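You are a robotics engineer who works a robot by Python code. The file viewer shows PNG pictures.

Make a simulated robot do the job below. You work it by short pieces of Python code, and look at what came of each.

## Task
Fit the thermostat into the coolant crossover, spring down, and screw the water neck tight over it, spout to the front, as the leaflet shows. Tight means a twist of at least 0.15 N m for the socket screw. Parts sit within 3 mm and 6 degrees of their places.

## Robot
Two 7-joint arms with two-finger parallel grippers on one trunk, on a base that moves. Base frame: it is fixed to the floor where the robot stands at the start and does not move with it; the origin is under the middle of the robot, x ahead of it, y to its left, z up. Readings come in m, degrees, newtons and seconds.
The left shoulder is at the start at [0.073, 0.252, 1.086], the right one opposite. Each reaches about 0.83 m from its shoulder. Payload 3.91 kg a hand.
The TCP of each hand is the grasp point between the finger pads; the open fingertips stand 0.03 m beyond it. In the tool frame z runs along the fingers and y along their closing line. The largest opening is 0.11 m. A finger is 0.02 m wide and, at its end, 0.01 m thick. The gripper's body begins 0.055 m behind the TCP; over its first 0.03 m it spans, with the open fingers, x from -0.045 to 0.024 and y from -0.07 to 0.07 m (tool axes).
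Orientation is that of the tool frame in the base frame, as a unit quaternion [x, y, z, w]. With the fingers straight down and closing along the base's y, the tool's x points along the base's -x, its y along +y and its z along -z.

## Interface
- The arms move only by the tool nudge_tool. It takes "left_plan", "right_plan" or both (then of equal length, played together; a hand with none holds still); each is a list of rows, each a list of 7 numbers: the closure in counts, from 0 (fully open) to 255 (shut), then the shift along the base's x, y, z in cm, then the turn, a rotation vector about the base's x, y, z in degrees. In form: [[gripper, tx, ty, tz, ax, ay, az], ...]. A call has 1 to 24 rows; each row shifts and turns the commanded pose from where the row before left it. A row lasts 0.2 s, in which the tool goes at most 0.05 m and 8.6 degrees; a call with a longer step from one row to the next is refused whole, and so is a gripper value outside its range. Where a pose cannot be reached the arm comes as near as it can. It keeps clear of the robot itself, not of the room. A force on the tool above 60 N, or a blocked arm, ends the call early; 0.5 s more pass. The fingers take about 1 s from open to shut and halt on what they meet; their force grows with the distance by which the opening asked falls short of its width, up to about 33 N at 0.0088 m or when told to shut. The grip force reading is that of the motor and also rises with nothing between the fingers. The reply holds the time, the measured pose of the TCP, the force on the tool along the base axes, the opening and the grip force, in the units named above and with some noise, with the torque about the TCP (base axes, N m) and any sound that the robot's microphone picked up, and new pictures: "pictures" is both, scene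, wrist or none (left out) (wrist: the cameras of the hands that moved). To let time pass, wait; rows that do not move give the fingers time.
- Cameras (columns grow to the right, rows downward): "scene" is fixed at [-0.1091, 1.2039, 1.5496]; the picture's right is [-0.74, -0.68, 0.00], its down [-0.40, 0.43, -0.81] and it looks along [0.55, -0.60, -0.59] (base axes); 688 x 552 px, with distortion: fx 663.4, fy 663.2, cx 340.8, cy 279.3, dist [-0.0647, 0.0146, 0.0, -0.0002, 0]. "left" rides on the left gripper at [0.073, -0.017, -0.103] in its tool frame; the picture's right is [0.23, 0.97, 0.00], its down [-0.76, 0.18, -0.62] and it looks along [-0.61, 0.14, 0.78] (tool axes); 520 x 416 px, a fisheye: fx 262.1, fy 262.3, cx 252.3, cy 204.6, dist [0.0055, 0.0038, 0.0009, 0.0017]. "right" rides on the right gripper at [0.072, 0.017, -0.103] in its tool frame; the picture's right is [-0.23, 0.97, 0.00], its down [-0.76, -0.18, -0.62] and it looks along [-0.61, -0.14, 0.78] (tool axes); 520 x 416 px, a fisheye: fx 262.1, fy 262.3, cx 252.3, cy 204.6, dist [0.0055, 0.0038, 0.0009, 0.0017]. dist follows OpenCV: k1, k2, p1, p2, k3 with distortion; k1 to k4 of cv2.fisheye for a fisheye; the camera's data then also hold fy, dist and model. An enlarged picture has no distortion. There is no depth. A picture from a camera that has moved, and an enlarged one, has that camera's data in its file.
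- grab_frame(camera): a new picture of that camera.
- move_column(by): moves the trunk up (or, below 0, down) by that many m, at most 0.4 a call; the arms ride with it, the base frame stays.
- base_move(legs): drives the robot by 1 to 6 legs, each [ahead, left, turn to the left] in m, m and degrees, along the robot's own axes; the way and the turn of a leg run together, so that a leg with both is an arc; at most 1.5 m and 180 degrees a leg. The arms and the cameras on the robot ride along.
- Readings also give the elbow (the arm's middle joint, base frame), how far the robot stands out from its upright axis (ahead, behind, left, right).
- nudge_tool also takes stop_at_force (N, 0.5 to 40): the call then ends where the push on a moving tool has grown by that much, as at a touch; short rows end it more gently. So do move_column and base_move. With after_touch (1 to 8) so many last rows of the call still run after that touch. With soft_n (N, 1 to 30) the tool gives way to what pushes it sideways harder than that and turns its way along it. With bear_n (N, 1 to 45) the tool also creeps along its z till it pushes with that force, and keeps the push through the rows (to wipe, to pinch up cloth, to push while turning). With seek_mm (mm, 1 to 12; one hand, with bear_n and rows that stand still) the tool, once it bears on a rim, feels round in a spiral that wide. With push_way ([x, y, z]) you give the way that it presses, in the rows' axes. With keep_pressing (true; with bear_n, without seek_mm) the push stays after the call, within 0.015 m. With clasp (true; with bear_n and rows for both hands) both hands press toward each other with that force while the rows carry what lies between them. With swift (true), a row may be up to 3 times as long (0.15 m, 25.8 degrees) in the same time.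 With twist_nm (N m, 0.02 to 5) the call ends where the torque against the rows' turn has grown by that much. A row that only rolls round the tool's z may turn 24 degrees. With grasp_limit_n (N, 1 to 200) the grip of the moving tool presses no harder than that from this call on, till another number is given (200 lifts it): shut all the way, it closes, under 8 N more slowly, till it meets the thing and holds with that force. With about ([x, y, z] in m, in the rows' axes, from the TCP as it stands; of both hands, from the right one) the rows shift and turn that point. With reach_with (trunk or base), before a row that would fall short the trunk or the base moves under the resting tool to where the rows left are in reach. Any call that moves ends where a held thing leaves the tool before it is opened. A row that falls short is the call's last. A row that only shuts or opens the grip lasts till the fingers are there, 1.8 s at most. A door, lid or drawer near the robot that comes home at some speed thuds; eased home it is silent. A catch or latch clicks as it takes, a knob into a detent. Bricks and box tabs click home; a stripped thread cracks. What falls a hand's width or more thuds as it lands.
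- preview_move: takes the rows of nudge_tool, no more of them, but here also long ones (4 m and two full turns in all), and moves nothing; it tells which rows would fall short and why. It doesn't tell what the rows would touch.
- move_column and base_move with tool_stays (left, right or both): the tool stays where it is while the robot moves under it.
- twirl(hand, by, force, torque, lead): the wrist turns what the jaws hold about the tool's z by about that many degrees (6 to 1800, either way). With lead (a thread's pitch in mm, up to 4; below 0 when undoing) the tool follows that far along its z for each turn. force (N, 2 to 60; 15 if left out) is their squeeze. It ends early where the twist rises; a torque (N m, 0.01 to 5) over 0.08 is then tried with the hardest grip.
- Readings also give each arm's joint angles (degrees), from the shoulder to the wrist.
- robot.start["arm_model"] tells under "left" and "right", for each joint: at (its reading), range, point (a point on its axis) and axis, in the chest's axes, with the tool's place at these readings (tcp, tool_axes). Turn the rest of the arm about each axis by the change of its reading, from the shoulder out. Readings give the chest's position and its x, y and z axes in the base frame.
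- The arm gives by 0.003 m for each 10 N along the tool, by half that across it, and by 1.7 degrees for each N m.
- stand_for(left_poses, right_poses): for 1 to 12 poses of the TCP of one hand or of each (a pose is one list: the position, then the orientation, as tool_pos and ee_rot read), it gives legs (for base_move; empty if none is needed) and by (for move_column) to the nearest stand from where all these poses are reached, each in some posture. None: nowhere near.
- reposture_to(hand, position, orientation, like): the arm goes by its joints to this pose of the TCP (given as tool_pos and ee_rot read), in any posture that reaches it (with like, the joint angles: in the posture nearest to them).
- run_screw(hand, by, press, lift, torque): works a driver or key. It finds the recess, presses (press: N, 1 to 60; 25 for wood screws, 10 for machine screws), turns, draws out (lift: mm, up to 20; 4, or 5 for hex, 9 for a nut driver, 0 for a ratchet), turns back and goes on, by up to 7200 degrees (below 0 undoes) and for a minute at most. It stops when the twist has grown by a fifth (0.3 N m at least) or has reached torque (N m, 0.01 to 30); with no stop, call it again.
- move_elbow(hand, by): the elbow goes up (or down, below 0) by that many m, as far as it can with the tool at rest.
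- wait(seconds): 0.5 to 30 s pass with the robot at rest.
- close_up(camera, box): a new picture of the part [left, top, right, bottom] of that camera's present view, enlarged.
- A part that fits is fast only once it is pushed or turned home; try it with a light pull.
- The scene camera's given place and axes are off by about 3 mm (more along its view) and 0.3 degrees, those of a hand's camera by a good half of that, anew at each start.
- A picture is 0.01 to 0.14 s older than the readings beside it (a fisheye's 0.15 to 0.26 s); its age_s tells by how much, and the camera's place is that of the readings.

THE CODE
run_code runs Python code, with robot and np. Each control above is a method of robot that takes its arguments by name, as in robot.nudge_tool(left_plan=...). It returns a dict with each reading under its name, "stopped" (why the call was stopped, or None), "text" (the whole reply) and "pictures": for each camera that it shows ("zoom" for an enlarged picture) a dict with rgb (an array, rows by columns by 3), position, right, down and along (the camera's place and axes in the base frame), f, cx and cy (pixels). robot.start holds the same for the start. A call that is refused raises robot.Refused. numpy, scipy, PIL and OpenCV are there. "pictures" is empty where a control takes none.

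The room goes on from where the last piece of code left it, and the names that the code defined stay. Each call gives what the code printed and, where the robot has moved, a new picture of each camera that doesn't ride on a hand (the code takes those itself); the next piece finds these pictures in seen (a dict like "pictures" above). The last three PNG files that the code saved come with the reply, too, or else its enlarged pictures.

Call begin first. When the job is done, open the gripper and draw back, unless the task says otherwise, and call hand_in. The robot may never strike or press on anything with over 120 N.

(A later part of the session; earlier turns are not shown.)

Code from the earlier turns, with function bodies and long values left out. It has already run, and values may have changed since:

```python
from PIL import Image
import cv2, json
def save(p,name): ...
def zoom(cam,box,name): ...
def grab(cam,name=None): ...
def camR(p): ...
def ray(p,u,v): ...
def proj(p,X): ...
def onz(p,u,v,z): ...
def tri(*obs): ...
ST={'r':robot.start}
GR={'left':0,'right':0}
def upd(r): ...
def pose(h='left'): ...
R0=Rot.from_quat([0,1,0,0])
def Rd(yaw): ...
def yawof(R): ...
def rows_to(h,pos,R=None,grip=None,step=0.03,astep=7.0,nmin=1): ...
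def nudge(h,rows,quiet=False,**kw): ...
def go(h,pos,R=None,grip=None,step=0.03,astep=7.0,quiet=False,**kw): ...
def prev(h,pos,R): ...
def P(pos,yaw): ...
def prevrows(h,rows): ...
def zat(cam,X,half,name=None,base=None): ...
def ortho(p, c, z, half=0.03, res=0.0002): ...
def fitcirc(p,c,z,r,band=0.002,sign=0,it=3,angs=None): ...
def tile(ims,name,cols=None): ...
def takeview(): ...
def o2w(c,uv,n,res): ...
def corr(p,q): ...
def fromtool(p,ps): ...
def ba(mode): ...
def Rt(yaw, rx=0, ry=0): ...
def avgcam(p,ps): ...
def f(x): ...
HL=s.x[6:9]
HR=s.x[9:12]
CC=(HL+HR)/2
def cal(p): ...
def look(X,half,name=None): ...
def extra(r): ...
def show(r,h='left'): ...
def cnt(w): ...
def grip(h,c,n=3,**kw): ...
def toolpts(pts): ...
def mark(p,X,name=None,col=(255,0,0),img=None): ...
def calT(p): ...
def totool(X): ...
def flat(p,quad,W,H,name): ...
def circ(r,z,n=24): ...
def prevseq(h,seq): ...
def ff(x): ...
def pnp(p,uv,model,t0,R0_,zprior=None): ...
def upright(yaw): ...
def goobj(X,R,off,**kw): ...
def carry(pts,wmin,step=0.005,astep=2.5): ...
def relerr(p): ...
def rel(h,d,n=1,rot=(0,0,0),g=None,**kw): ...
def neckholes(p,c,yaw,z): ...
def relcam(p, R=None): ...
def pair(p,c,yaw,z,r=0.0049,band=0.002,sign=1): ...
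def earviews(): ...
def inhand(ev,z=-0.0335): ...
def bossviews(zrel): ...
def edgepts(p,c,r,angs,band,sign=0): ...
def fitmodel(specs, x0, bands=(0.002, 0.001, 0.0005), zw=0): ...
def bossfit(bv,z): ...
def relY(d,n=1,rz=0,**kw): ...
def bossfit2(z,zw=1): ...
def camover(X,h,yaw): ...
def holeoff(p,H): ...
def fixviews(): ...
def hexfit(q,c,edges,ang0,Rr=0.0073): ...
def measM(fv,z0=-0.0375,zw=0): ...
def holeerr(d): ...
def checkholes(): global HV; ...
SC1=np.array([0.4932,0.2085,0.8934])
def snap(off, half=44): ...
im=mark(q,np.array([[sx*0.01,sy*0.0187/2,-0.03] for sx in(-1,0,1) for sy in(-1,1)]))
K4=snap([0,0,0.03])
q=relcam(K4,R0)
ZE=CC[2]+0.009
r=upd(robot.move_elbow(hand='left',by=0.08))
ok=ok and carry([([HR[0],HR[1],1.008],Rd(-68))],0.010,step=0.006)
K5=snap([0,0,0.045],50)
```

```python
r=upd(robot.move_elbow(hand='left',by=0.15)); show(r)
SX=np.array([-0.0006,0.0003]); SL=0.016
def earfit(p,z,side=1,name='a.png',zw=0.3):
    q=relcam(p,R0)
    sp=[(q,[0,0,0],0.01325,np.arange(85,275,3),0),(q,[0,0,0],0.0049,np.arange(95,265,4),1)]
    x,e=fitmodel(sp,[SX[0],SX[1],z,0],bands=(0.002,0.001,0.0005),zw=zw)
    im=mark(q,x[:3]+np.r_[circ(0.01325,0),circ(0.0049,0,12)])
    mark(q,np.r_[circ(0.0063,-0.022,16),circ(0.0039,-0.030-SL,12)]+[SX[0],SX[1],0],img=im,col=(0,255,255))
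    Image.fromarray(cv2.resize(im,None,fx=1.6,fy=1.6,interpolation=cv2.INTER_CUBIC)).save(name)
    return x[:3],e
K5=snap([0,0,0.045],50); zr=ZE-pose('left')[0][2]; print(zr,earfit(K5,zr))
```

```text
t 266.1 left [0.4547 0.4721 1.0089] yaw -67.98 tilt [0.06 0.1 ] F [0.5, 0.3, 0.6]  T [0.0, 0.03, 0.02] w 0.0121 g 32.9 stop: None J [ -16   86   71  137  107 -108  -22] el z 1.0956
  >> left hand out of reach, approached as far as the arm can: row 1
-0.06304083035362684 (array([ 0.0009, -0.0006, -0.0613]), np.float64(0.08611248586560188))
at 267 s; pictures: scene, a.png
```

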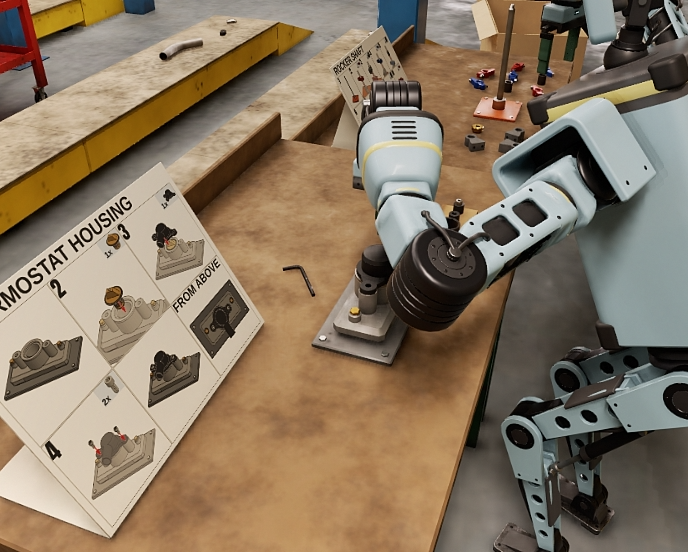

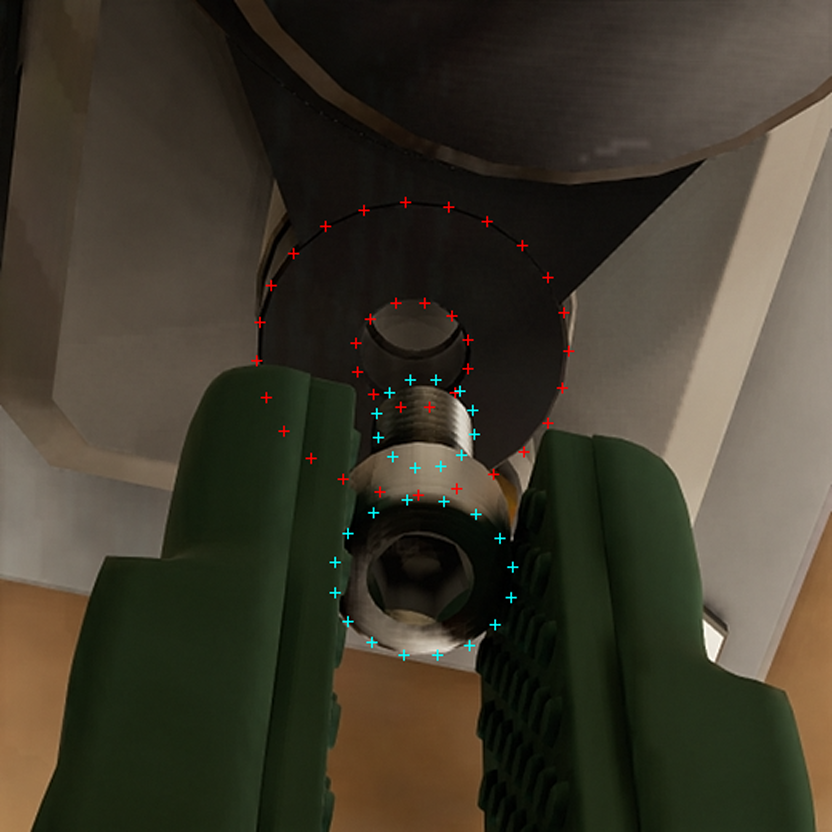

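```python
relY([1.5,-0.9,-12],5,stop_at_force=3)
K6=snap([0,0,0.04],44); zr=ZE-pose('left')[0][2]; x,e=earfit(K6,-0.0493); print(zr,x,e,(x[:2]-SX)*1e3)
```

```text
t 268.3 left [0.4519 0.4701 0.9951] yaw -67.98 tilt [-0.13  0.22] F [-0.5, -0.2, -0.1]  T [0.03, 0.02, 0.01] w 0.0121 g 33.0 stop: None J [ -18   86   69  138  105 -107  -22] el z 1.0879
  >> left joints allow a turn about the tool's z of: [150.0, -190.0]
-0.050640830353626765 [-0.001   0.0002 -0.0493] 0.07409734431280783 [-0.4292 -0.0597]
at 269 s; pictures: scene, a.png
```

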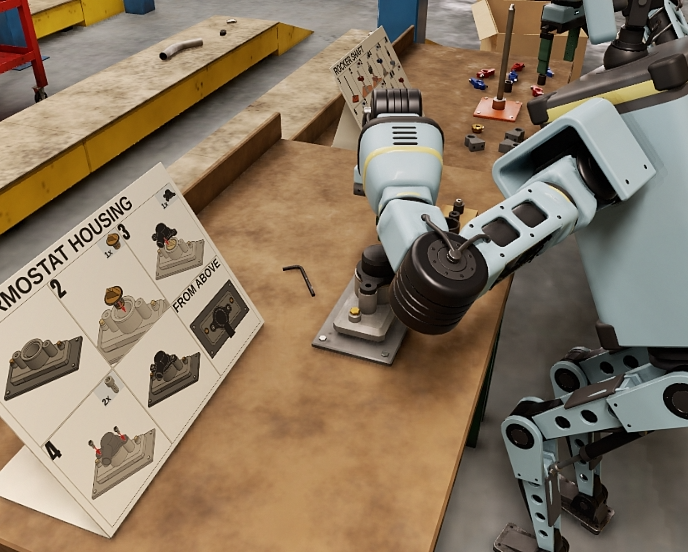

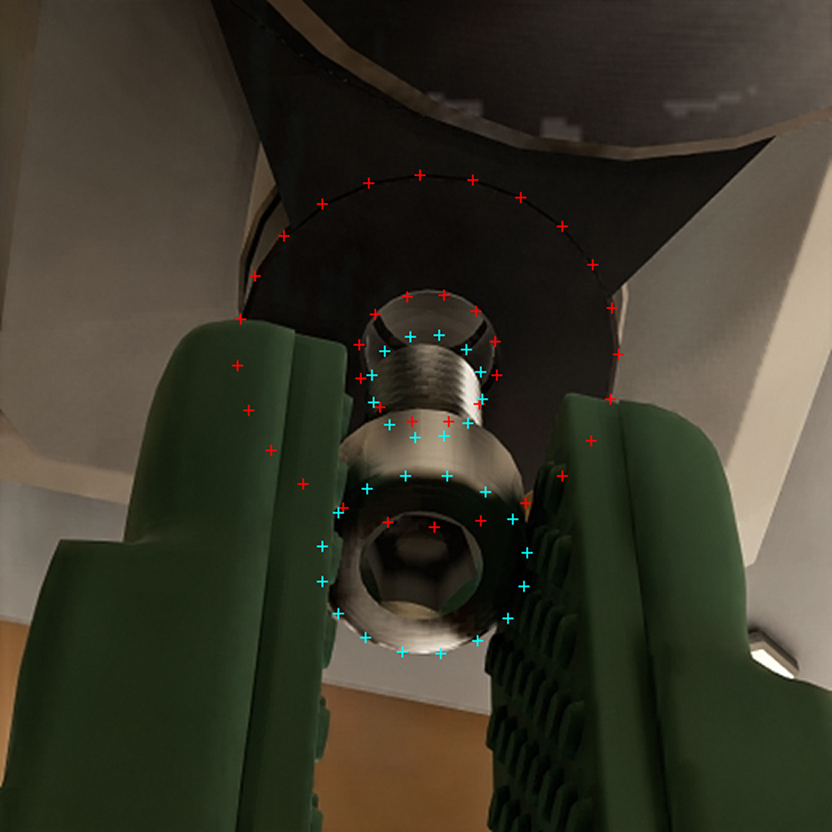

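```python
r=relY([-0.5,-0.05,-2],2,stop_at_force=3,quiet=True)
r=relY([0,0,-17],17,stop_at_force=3)
K7=snap([0,0,0.035],44); show(ST['r']); zr=ZE-pose('left')[0][2]; x,e=earfit(K7,zr+0.001); print(zr,x,e,(x[:2]-SX)*1e3)
```

```text
t 273.1 left [0.4517 0.4717 0.9806] yaw -67.98 tilt [-0.13  0.22] F [-0.3, -0.2, 0.2]  T [-0.03, 0.0, 0.0] w 0.012 g 32.7 stop: stopped in row 15 (left hand): the force on the tool changed by as much as was asked; the commanded pose now lies on the row's line, as far along as the tool got J [ -19   85   67  139  102 -105  -22] el z 1.0854
  >> left joints allow a turn about the tool's z of: [150.0, -190.0] | stopped in row 15 (left hand): the force on the tool changed by as much as was asked; the commanded pose now lies on the row's line, as far along as the tool got
t 273.8 left [0.4517 0.4717 0.9806] yaw -67.98 tilt [-0.19  0.13] F [2.5, -2.1, 0.4] [1.65, -1.74, 0.25] T [0.0, -0.02, -0.02] w 0.012 g 33.1 stop: None J [ -19   85   68  139  102 -105  -22] el z 1.0844
-0.036240830353626796 [-0.0018 -0.0004 -0.0326] 0.08560570659250025 [-1.1926 -0.652 ]
at 274 s; pictures: scene, a.png
```

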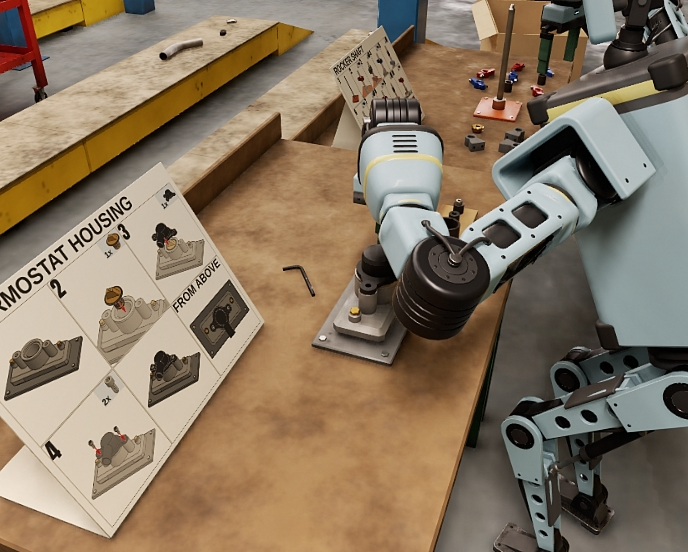

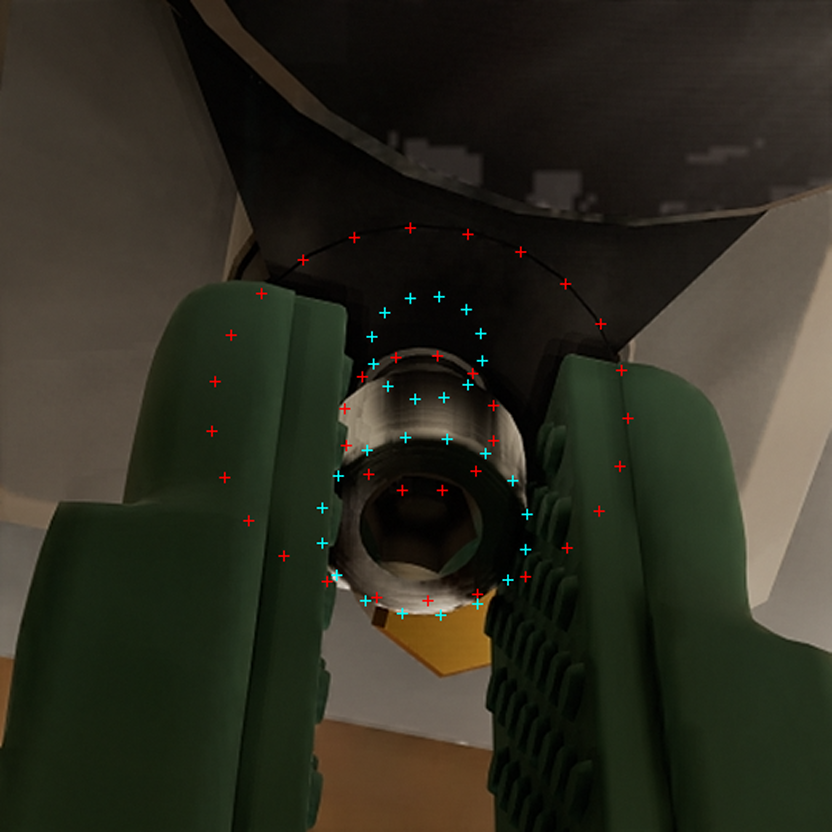

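```python
print(prevrows('left',[[255,0,0,0,0,0,-120]])); print(prevrows('left',[[255,0,0,0,0,0,90]]))
r=nudge('left',[[255,0,0,0,0,0,-7.5]]*12,bear_n=3,twist_nm=0.15)
K8=snap([0,0,0.035],44); show(ST['r']); save(K8,'a.png')
```

```text
every row is in reach
every row is in reach
t 276.7 left [0.4516 0.4718 0.9802] yaw -157.74 tilt [0.22 0.04] F [2.0, -2.1, 6.0]  T [0.01, 0.01, 0.0] w 0.012 g 32.9 stop: None J [ -14   84   62  139  102 -106 -112] el z 1.0818
  >> left joints allow a turn about the tool's z of: [60.0, -280.0]
t 277.4 left [0.4516 0.4717 0.9801] yaw -157.85 tilt [0.34 0.07] F [1.0, -1.8, 4.8] [1.98, -2.1, 5.07] T [-0.04, 0.02, 0.01] w 0.012 g 32.8 stop: None J [ -13   84   63  139  102 -105 -112] el z 1.0818
at 277 s; pictures: scene, a.png
```

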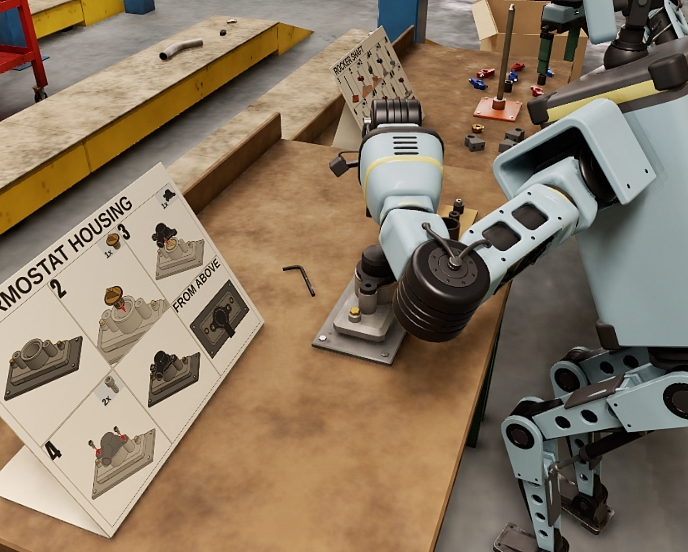

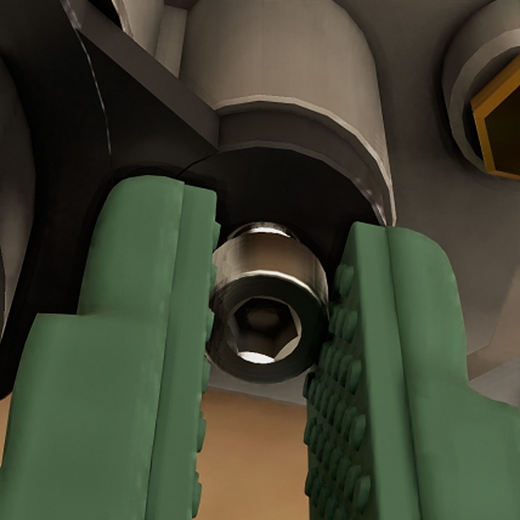

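```python
r=nudge('left',[[255,0,0,0,0,0,-8]]*5,bear_n=3,twist_nm=0.15)
r=upd(robot.wait(seconds=0.5)); show(r)
r=rel('left',[0,0,3],6,stop_at_force=8)
r=upd(robot.wait(seconds=0.5)); show(r)
K9=snap([0,0,0.035],44); save(K9,'a.png')
```

```text
t 278.8 left [0.4528 0.4713 0.9796] yaw 162.17 tilt [0.13 0.1 ] F [1.3, -1.8, 2.4]  T [-0.15, -0.05, 0.02] w 0.0121 g 32.7 stop: None J [ -11   84   60  139  102 -106 -152] el z 1.0804
  >> left joints allow a turn about the tool's z of: [20.0, -320.0]
t 279.3 left [0.4528 0.4713 0.9796] yaw 162.17 tilt [0.13 0.1 ] F [2.0, -1.8, 2.4] [1.88, -1.98, 2.57] T [-0.13, -0.07, -0.01] w 0.0121 g 32.8 stop: None J [ -11   84   60  139  102 -106 -152] el z 1.0804
t 280.8 left [0.4528 0.4714 0.9796] yaw 162.05 tilt [0. 0.] F [1.0, -5.2, -6.2]  T [-0.06, -0.06, 0.04] w 0.012 g 32.8 stop: None J [ -11   84   60  139  102 -106 -152] el z 1.0818
  >> left joints allow a turn about the tool's z of: [20.0, -320.0]
t 281.4 left [0.4528 0.4714 0.9796] yaw 162.05 tilt [0. 0.] F [1.7, -5.0, -5.2] [1.33, -4.36, -5.13] T [-0.03, -0.06, -0.01] w 0.012 g 33.7 stop: None J [ -11   84   60  139  102 -106 -152] el z 1.0818
at 282 s; pictures: scene, a.png
```

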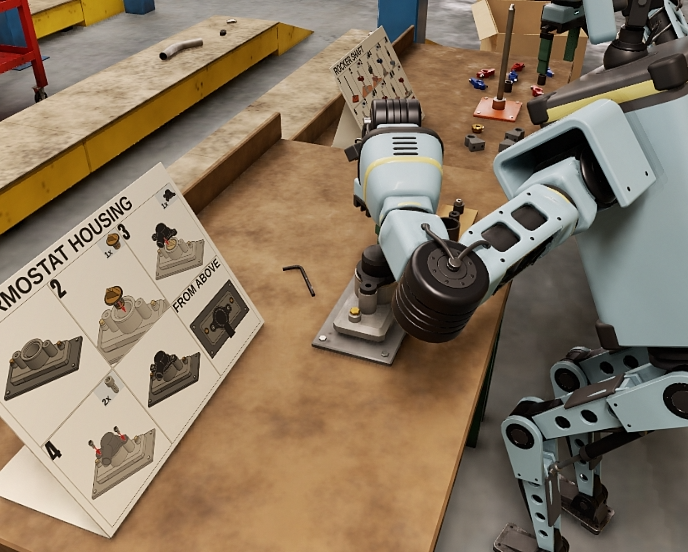

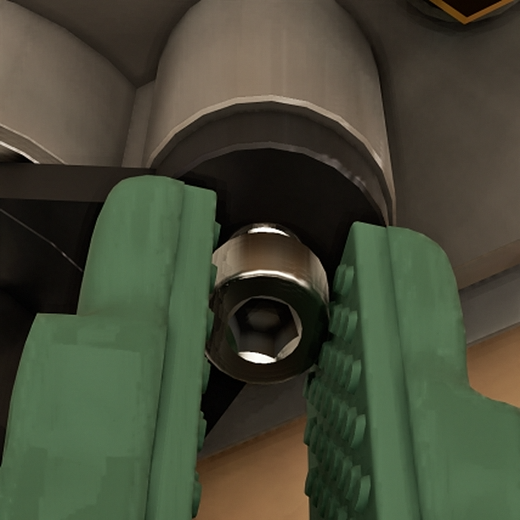

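```python
OPEN=cnt(0.0175)
def roll(deg,g=None,per=20,dz=0,**kw):
    n=max(1,int(np.ceil(abs(deg)/per))); g=GR['left'] if g is None else g
    return nudge('left',[[g,0,0,dz/10/n,0,0,deg/n]]*n,**kw)
nudge('left',[[OPEN,0,0,0,0,0,0]]*2)
roll(130,per=20)
def headfit(name='a.png',zh=-0.023):
    p=snap([0,0,0.03],44); q=relcam(p,R0)
    c,rr,e=fitcirc(q,[0,0],zh,0.0063,0.002,sign=-1)
    if name: 
        mark(q,circ(rr,zh,16)+[c[0],c[1],0],name,col=(0,255,255))
    return p,c,rr
p,c,rr=headfit(); print(c,rr); show(ST['r'])
print(earfit(p,-0.035,name='b.png',zw=0.1))
```

```text
t 283.0 left [0.4524 0.4716 0.9795] yaw 162.05 tilt [0.13 0.1 ] F [0.8, 0.3, -0.8] [0.38, -0.2, 0.24] T [0.0, 0.0, 0.02] w 0.0183 g 0.1 stop: None J [ -11   84   60  139  102 -106 -152] el z 1.0838
  >> left joints allow a turn about the tool's z of: [20.0, -320.0]
t 285.0 left [0.4521 0.4713 0.9799] yaw -67.83 tilt [-0.13 -0.19] F [-1.0, -0.1, 0.3]  T [0.0, 0.03, -0.04] w 0.0183 g 0.0 stop: None J [  -8   84   57  139  102 -106  -22] el z 1.0768
  >> left joints allow a turn about the tool's z of: [150.0, -190.0]
[-0.0003 -0.0001 -0.023 ] 0.006439559214103811
t 285.7 left [0.4521 0.4713 0.9799] yaw -67.83 tilt [-0.13 -0.19] F [0.6, -0.6, -0.8] [-0.13, -0.25, 0.11] T [0.04, 0.0, -0.03] w 0.0183 g 0.1 stop: None J [  -8   84   57  139  102 -106  -22] el z 1.0768
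(array([ 0.0004,  0.    , -0.0367]), np.float64(0.06888185817504819))
at 286 s; pictures: scene, a.png, b.png
```

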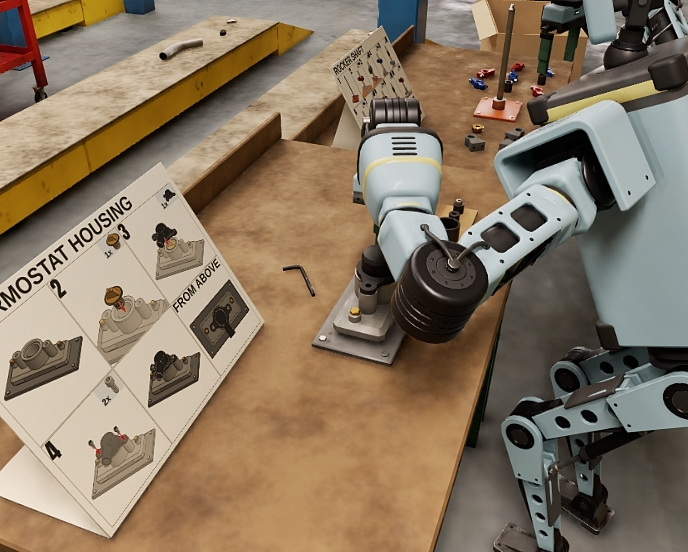

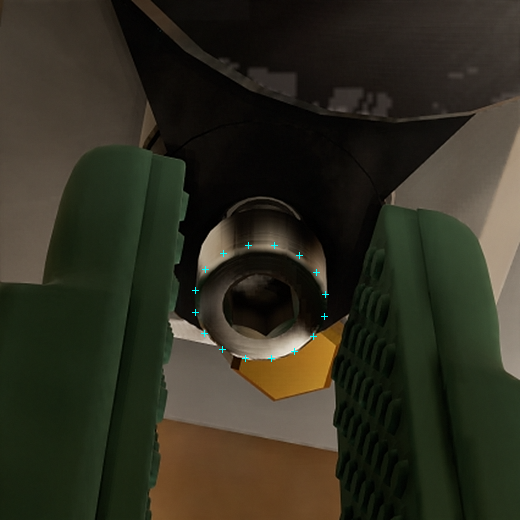

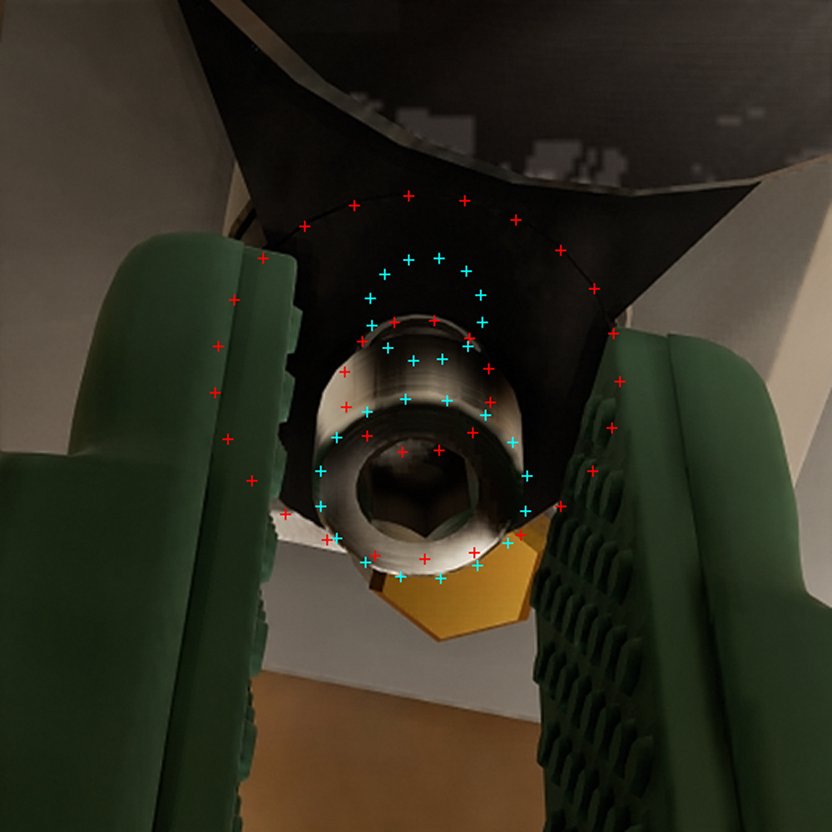

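```python
def stroke(deg=110,lead=1.25,tw=0.12,per=14,back=True,up=0.0):
    nudge('left',[[255,0,0,0,0,0,0]],quiet=True)
    y0=yawof(pose('left')[1])
    r=roll(-deg,per=per,dz=-lead*deg/360,twist_nm=tw,quiet=True)
    y1=yawof(pose('left')[1]); did=(y0-y1+180)%360-180
    print('turned %.0f'%did,'z',r['left_tool_pos'],'F',r['left_contact_force'],'T',r['left_torque'],'w',r['left_width'],r['stopped'] or '')
    if r['stopped'] or not back: return r,did
    nudge('left',[[OPEN,0,0,0,0,0,0]],quiet=True)
    rb=roll(did,per=22,dz=up,quiet=True)
    if rb['stopped']: print('back',rb['stopped']); return rb,did
    return r,did
roll(55,quiet=True); TOT={'R':130,'L':0}
for i in range(5):
    r,d=stroke(); TOT['R']+=d
    if r['stopped']: break
p,c,rr=headfit(); print(c,rr,TOT); show(ST['r'])
```

```text
turned 111 z [0.4543, 0.4712, 0.9796] F [3.2, -0.2, 0.6] T [-0.03, -0.05, -0.03] w 0.0121 
turned 110 z [0.453, 0.4723, 0.9807] F [5.4, -1.4, -0.3] T [0.02, -0.04, 0.05] w 0.012 
turned 110 z [0.4538, 0.4713, 0.9806] F [4.2, -0.7, -0.6] T [-0.04, -0.06, 0.01] w 0.0114 
turned 110 z [0.4526, 0.472, 0.981] F [3.9, -0.8, 0.9] T [-0.05, -0.03, 0.0] w 0.0106 
turned 110 z [0.454, 0.472, 0.9809] F [4.8, -0.7, 0.4] T [0.01, -0.05, 0.02] w 0.0106 
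[-0.0016 -0.0009 -0.023 ] 0.0058688312774984415 {'R': np.float64(681.2026906003342), 'L': 0}
t 313.4 left [0.4525 0.4718 0.9814] yaw -11.93 tilt [0.13 0.1 ] F [0.3, -0.2, -0.2] [0.26, 0.36, -0.22] T [0.02, 0.04, 0.01] w 0.0177 g 0.1 stop: None J [  10   81   37  139   98 -108   34] el z 1.0674
at 313 s; pictures: scene, a.png
```

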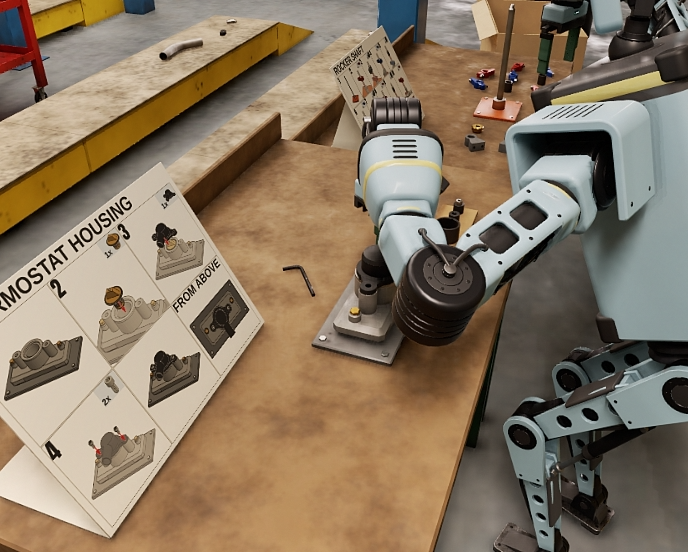

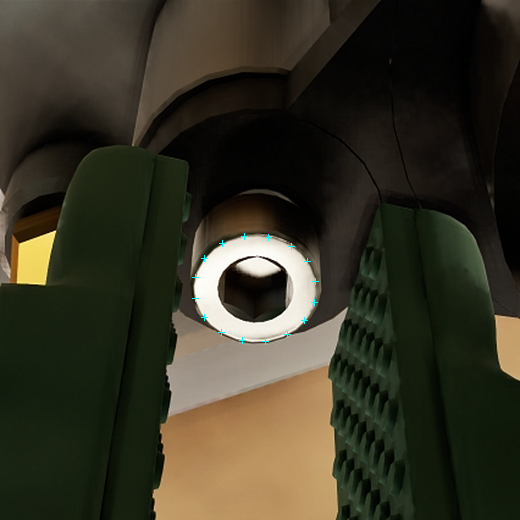

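```python
rel('left',[0,0,20],5)
go('left',[0.49,0.40,1.02],Rd(-40),grip=cnt(0.028),step=0.015)
r=upd(robot.move_elbow(hand='left',by=0.12)); show(r); print(r['chest position'],r['trunk travel left (down, up)'])
SC2=SC1+np.array([0.0004,0.0006,0.002])+0.0428*np.array([np.cos(np.radians(-68)),np.sin(np.radians(-68)),0]); print(SC2)
print(prevseq('left',[([SC2[0],SC2[1],0.96],Rd(-68)),([SC2[0],SC2[1],0.915],Rd(-68))]))
```

```text
t 314.7 left [0.4522 0.4712 0.9998] yaw -11.93 tilt [0.13 0.1 ] F [-0.1, -0.1, -1.3]  T [0.04, -0.01, -0.04] w 0.0177 g 0.0 stop: None J [  12   83   39  138  102 -110   35] el z 1.0835
  >> left joints allow a turn about the tool's z of: [200.0, -130.0]
t 316.5 left [0.492  0.4002 1.0212] yaw -39.77 tilt [-0.22  0.08] F [0.0, 0.1, -0.9]  T [-0.01, -0.02, -0.01] w 0.0276 g 0.1 stop: None J [  7 110  39 135 113 -88  15] el z 1.216
  >> left joints allow a turn about the tool's z of: [190.0, -180.0]
t 317.9 left [0.4918 0.3998 1.0213] yaw -39.77 tilt [-0.07  0.15] F [0.0, 0.7, 0.0]  T [0.02, -0.01, 0.01] w 0.0276 g 0.0 stop: None J [ 26 133   9 135 126 -64   1] el z 1.3315
[0.2034, 0.075, 1.1133] [-0.368, 0.147]
[0.5096 0.1694 0.8954]
left hand would fall short: row 1, 2 (row 1: joint 2 at its end (1 is at the shoulder); short by 0.006 m and 1.0 degrees; another posture of the arm reaches the last pose; with reach_with the robot looks for a place from which the rows are in reach)
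at 318 s; pictures: scene
```

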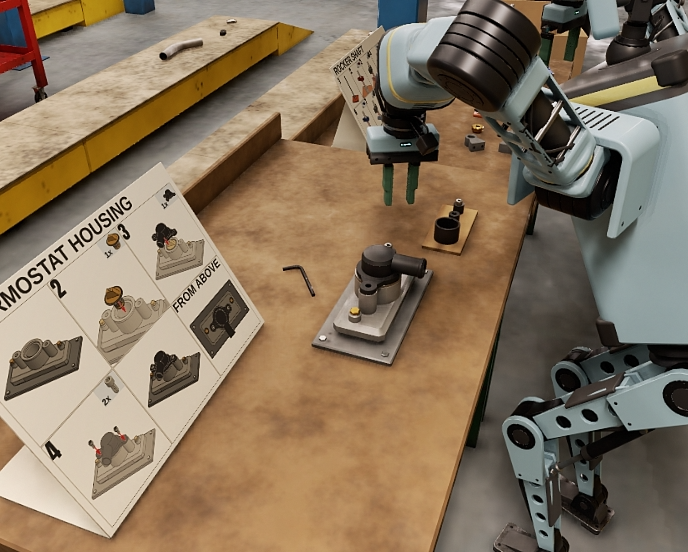

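```python
r=upd(robot.base_move(legs=[[-0.07,-0.05,0]])); show(r); print(r['robot x, y, heading'])
print(prevseq('left',[([SC2[0],SC2[1],0.96],Rd(-68)),([SC2[0],SC2[1],0.915],Rd(-68))]))
```

```text
t 319.4 left [0.4195 0.349  1.0219] yaw -39.99 tilt [-0.15 -0.07] F [-0.3, 0.0, 0.4]  T [-0.01, 0.0, 0.0] w 0.0276 g 0.2 stop: None J [ 26 133   9 135 126 -64   1] el z 1.3317
[0.0803, 0.0263, -0.3]
every row is in reach
at 319 s; pictures: scene
```

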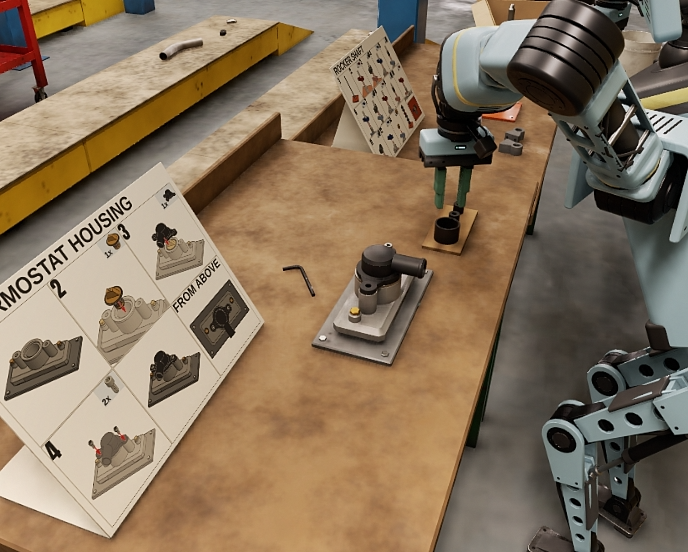

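```python
go('left',[SC2[0],SC2[1],0.99],Rd(-68),grip=cnt(0.0185),step=0.015)
go('left',[SC2[0],SC2[1],0.945],Rd(-68),step=0.008)
K1=snap([0,0,0.05]); q=relcam(K1,R0); zr=0.8955-pose('left')[0][2]; c,rr,e=fitcirc(q,[0,0],zr,0.0063,0.0025,sign=-1); print(zr,c,rr,e)
mark(q,circ(rr,zr,16)+[c[0],c[1],0],'a.png',col=(0,255,255));
```

```text
t 322.6 left [0.5106 0.17   0.9909] yaw -67.98 tilt [-0.22  0.29] F [0.6, -0.3, -0.8]  T [0.01, 0.04, 0.0] w 0.0187 g 0.0 stop: None J [-26 144  66 117 114 -76   5] el z 1.2433
  >> left joints allow a turn about the tool's z of: [180.0, -170.0]
t 324.3 left [0.5096 0.1704 0.9438] yaw -67.83 tilt [ 0.03 -0.16] F [0.0, -0.2, -0.1]  T [0.0, 0.0, 0.01] w 0.0187 g 0.1 stop: None J [-32 144  67 119 107 -75   8] el z 1.2042
  >> left joints allow a turn about the tool's z of: [180.0, -160.0]
-0.0484 [-0.0012  0.001  -0.0484] 0.006329768390245954 0.030881874413049112
at 325 s; pictures: scene, a.png
```

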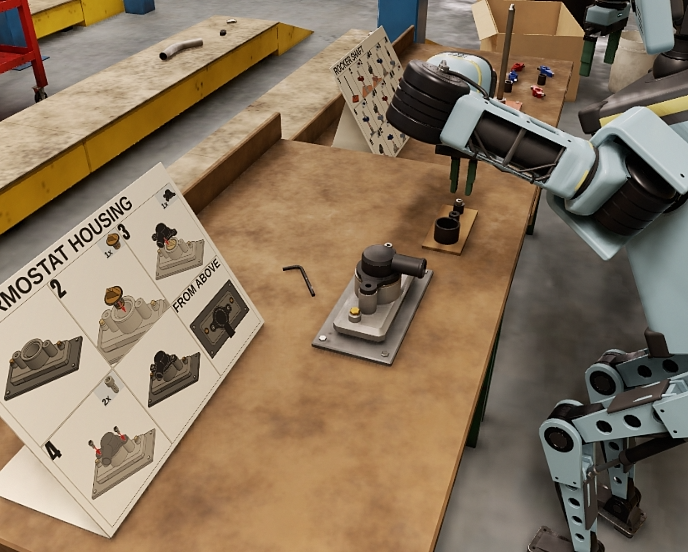

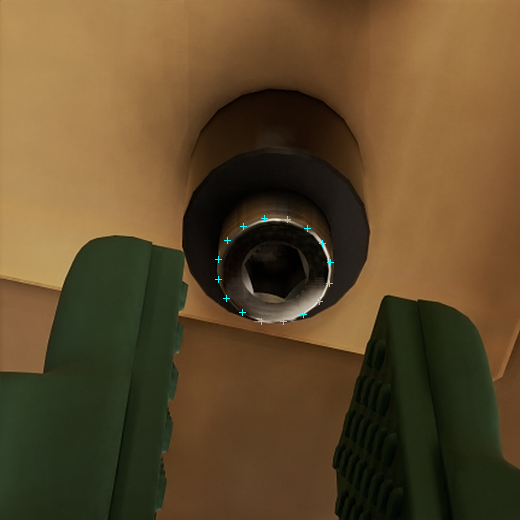

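```python
relY([c[0]*1e3,c[1]*1e3,-16],5,quiet=True,stop_at_force=3)
r=relY([0,0,-15],15,stop_at_force=3)
p,c,rr=headfit(zh=-0.022); print(c,rr); show(ST['r'])
```

```text
t 329.4 left [0.5091 0.1709 0.9175] yaw -67.83 tilt [ 0.03 -0.16] F [0.5, -0.7, 0.5]  T [0.02, -0.02, 0.02] w 0.0187 g 0.0 stop: stopped in row 13 (left hand): the force on the tool changed by as much as was asked; the commanded pose now lies on the row's line, as far along as the tool got J [-34 144  65 120 103 -72   9] el z 1.1947
  >> left joints allow a turn about the tool's z of: [180.0, -160.0] | stopped in row 13 (left hand): the force on the tool changed by as much as was asked; the commanded pose now lies on the row's line, as far along as the tool got
[-0.0002 -0.0005 -0.022 ] 0.0064675577674981905
t 330.1 left [0.5091 0.1709 0.9175] yaw -67.83 tilt [ 0.03 -0.16] F [-0.3, 0.4, -1.0] [-0.11, -0.27, -0.13] T [-0.01, -0.03, 0.01] w 0.0187 g 0.0 stop: None J [-34 144  65 120 103 -72   9] el z 1.1947
at 330 s; pictures: scene, a.png
```

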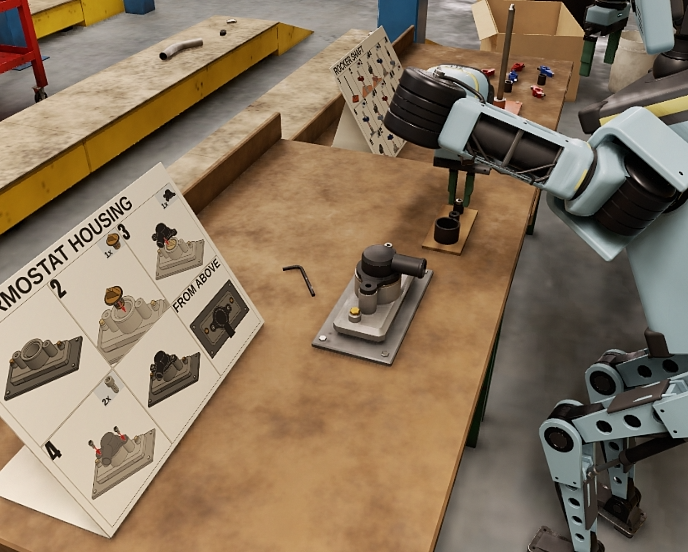

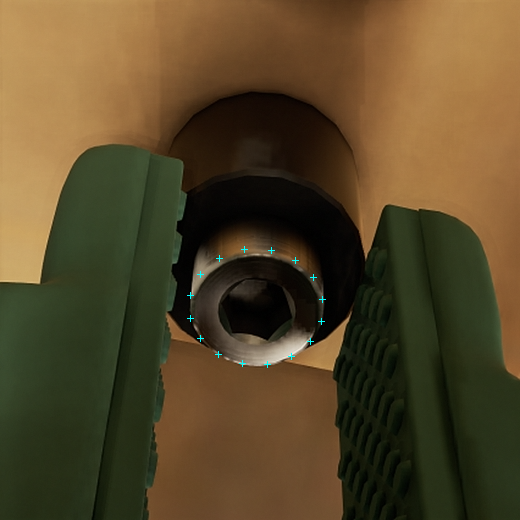

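```python
nudge('left',[[c,0,0,0,0,0,0] for c in (cnt(0.0145),cnt(0.011),cnt(0.007),255,255)])
r=rel('left',[0,0,10],8,stop_at_force=6)
ok=not r['stopped']
if ok: r=rel('left',[0,0,35],10,stop_at_force=6); ok=not r['stopped']
p,c,rr=headfit('b.png',zh=-0.022); print(c,rr); SX=c[:2].copy()
ok=ok and carry([([0.53,0.28,0.98],Rd(-68)),([0.53,0.42,1.008],Rd(-68)),([0.48,0.56,1.010],Rd(-68)),([0.455,0.582,1.010],Rd(-68))],0.010,step=0.0065)
r=upd(robot.move_elbow(hand='left',by=0.08)); show(r)
ok=ok and carry([([HL[0],HL[1],1.008],Rd(-68))],0.010,step=0.006)
K5=snap([0,0,0.045],50); zr=ZE-pose('left')[0][2]; x,e=earfit(K5,zr); print(zr,x,e,(x[:2]-SX)*1e3)
```

```text
t 331.5 left [0.5091 0.1709 0.9177] yaw -67.83 tilt [ 0.03 -0.16] F [-0.3, -0.4, 0.4] [-0.01, -0.02, 0.24] T [0.01, 0.03, 0.01] w 0.012 g 32.8 stop: None J [-34 144  65 120 103 -72   9] el z 1.1947
  >> left joints allow a turn about the tool's z of: [180.0, -160.0]
t 333.4 left [0.5102 0.1711 0.9264] yaw -67.83 tilt [ 0.03 -0.16] F [0.5, 0.4, 0.6]  T [0.04, -0.01, 0.02] w 0.012 g 33.1 stop: None J [-33 144  65 120 105 -73   9] el z 1.198
  >> left joints allow a turn about the tool's z of: [180.0, -160.0]
t 335.8 left [0.5096 0.17   0.9615] yaw -67.83 tilt [ 0.03 -0.16] F [1.0, -0.2, 0.2]  T [-0.02, 0.02, 0.02] w 0.012 g 33.0 stop: None J [-29 143  67 119 109 -76   7] el z 1.2172
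  >> left joints allow a turn about the tool's z of: [180.0, -160.0]
[-0.      0.0004 -0.022 ] 0.006167136507043303
t 340.5 left [0.53   0.281  0.9807] yaw -67.83 tilt [ 0.03 -0.16] F [0.4, 0.3, 0.6]  T [0.0, 0.04, 0.03] w 0.012 g 33.3 stop: None J [-25 127  64 117 109 -83 -10] el z 1.2002
  >> left joints allow a turn about the tool's z of: [160.0, -190.0]
t 345.3 left [0.5309 0.4197 1.0051] yaw -68.40 tilt [0.45 0.25] F [1.0, 0.0, 0.1]  T [-0.01, 0.0, -0.02] w 0.012 g 32.8 stop: None J [-21 110  63 110 104 -95 -31] el z 1.1607
  >> left joints allow a turn about the tool's z of: [140.0, -200.0]
t 350.4 left [0.4791 0.5581 1.0115] yaw -67.98 tilt [-0.25  0.03] F [-0.4, 0.4, -0.2]  T [0.02, -0.02, 0.0] w 0.012 g 33.4 stop: None J [ -12   92   62  103   96 -108  -52] el z 1.103
  >> left joints allow a turn about the tool's z of: [120.0, -220.0]
t 352.1 left [0.4541 0.583  1.0089] yaw -67.98 tilt [-0.25  0.03] F [-1.2, 0.4, -0.4]  T [0.03, 0.0, -0.03] w 0.012 g 33.0 stop: None J [ -10   87   63  103   93 -112  -56] el z 1.0863
  >> left joints allow a turn about the tool's z of: [110.0, -220.0]
t 353.1 left [0.454  0.5831 1.0084] yaw -67.98 tilt [-0.03 -0.25] F [0.1, -0.1, -0.1]  T [0.0, 0.0, 0.04] w 0.012 g 33.1 stop: None J [ -11   87   62  104   93 -111  -56] el z 1.0859
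  >> left hand out of reach, approached as far as the arm can: row 1
t 355.2 left [0.4158 0.5685 1.0096] yaw -67.82 tilt [-0.19  0.13] F [-0.5, -0.1, -1.1]  T [-0.05, 0.01, -0.03] w 0.012 g 33.3 stop: None J [ -17   81   72  112   94 -115  -53] el z 1.0679
  >> left joints allow a turn about the tool's z of: [120.0, -220.0]
-0.0643408303536267 [-0.0013 -0.0018 -0.0641] 0.06698552660060006 [-1.3157 -2.26  ]
at 356 s; pictures: scene, b.png, a.png
```

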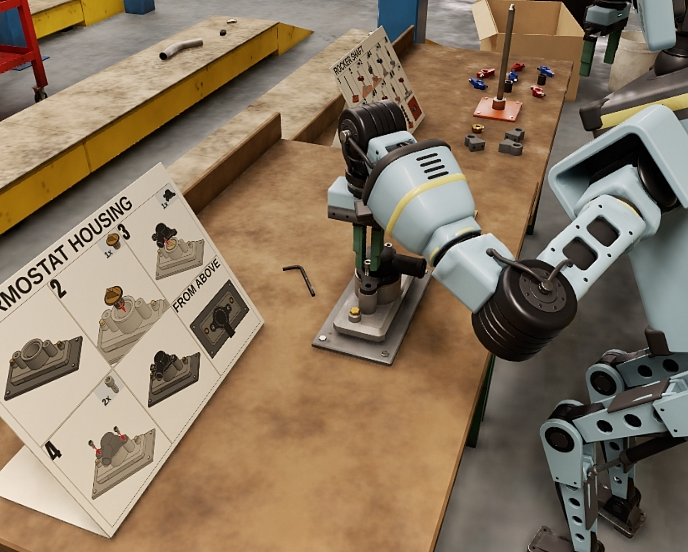

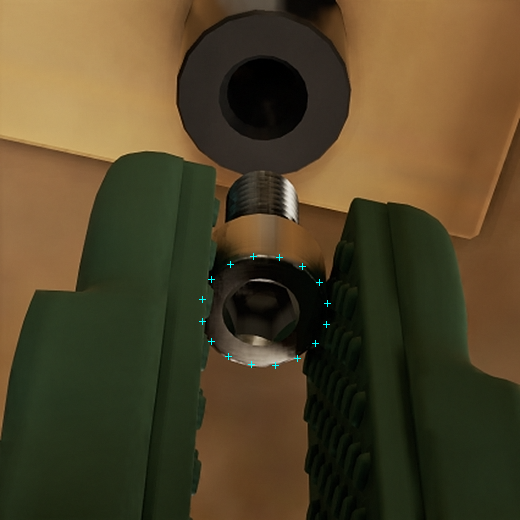

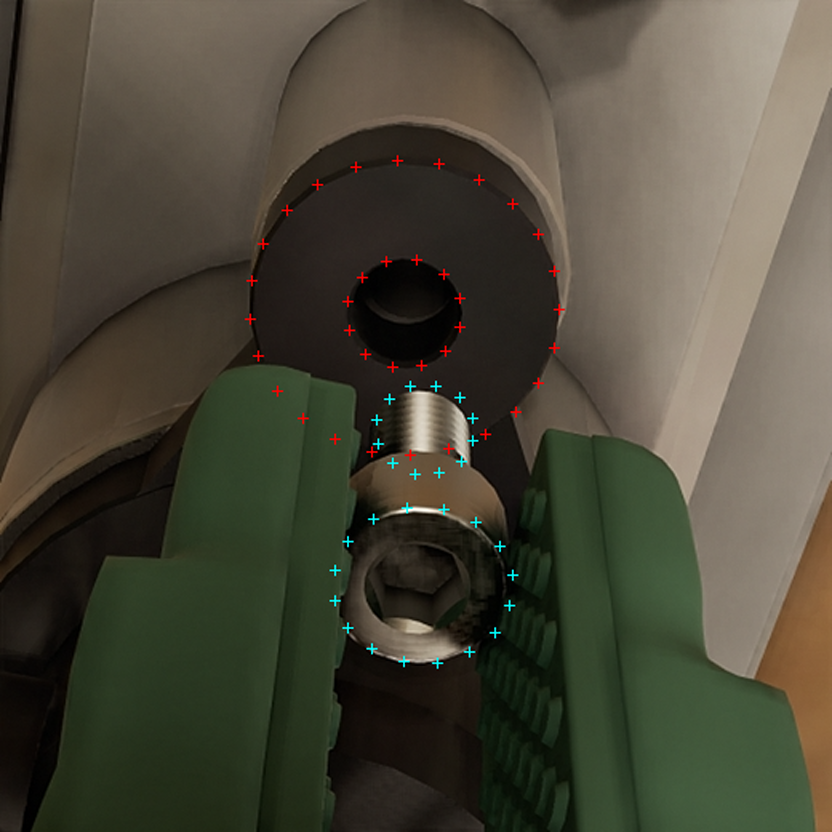

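```python
def bossc(p,xe):
    q=relcam(p,R0)
    xb,e=fitmodel([(q,[0,0,0],0.0141,np.arange(100,235,2),0)],[xe[0],xe[1]+0.0005,xe[2]-0.009,0],bands=(0.0012,0.0006,0.0004),zw=5)
    im=mark(q,xb[:3]+circ(0.0141,0,36)); mark(q,xe+circ(0.01325,0,36),img=im,col=(0,255,255))
    Image.fromarray(cv2.resize(im,None,fx=1.6,fy=1.6,interpolation=cv2.INTER_CUBIC)).save('b.png'); return xb[:3],e
xb,e=bossc(K5,x); print(xb,e,(xb-x)*1e3)
zat('scene',HL+[0,0,0.015],45,'c.png');
```

```text
[-0.0002 -0.002  -0.0731] 0.08591261239561862 [ 1.0971 -0.1913 -9.0009]
at 356 s; pictures: b.png, c.png
```

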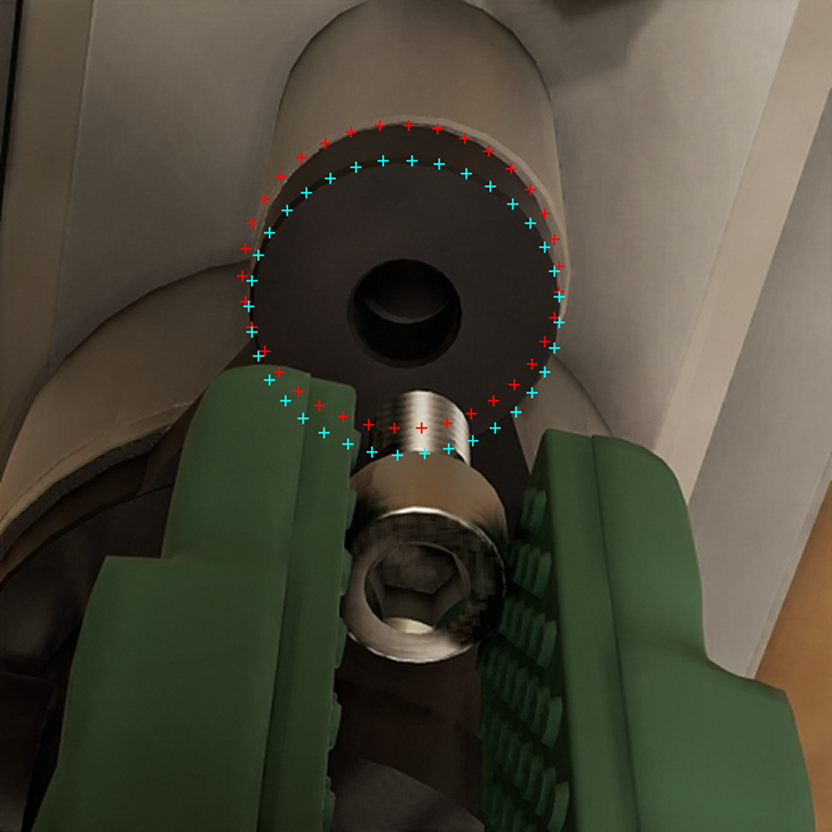

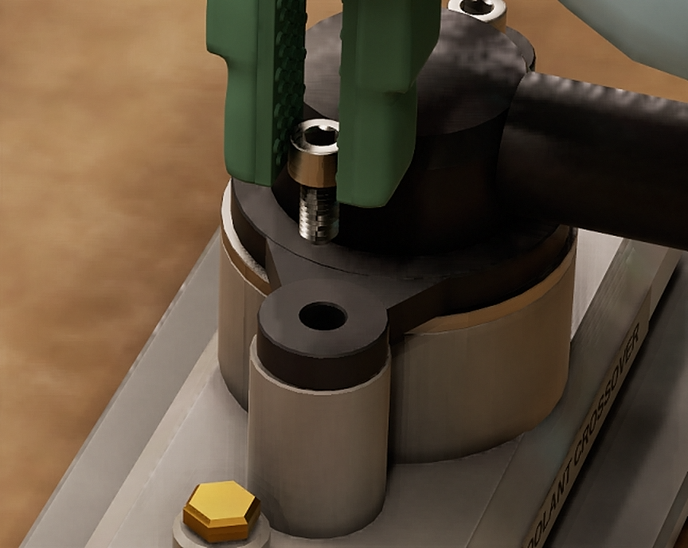

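```python
relY([-1.3,-1.9,-14.5],6,stop_at_force=3)
K6=snap([0,0,0.04],44); zr=ZE-pose('left')[0][2]; x,e=earfit(K6,-0.0496); print(zr,x,e,(x[:2]-SX)*1e3)
zat('scene',HL+[0,0,0.015],45,'c.png');
```

```text
t 357.5 left [0.4126 0.5686 0.9956] yaw -67.82 tilt [-0.29  0.19] F [-0.3, -0.4, -0.2]  T [-0.01, 0.01, -0.03] w 0.012 g 33.1 stop: None J [ -17   79   71  113   92 -114  -53] el z 1.0607
  >> left joints allow a turn about the tool's z of: [110.0, -220.0]
-0.0513408303536268 [-0.0009 -0.0002 -0.048 ] 0.09892246460145634 [-0.9054 -0.6206]
at 358 s; pictures: scene, a.png, c.png
```

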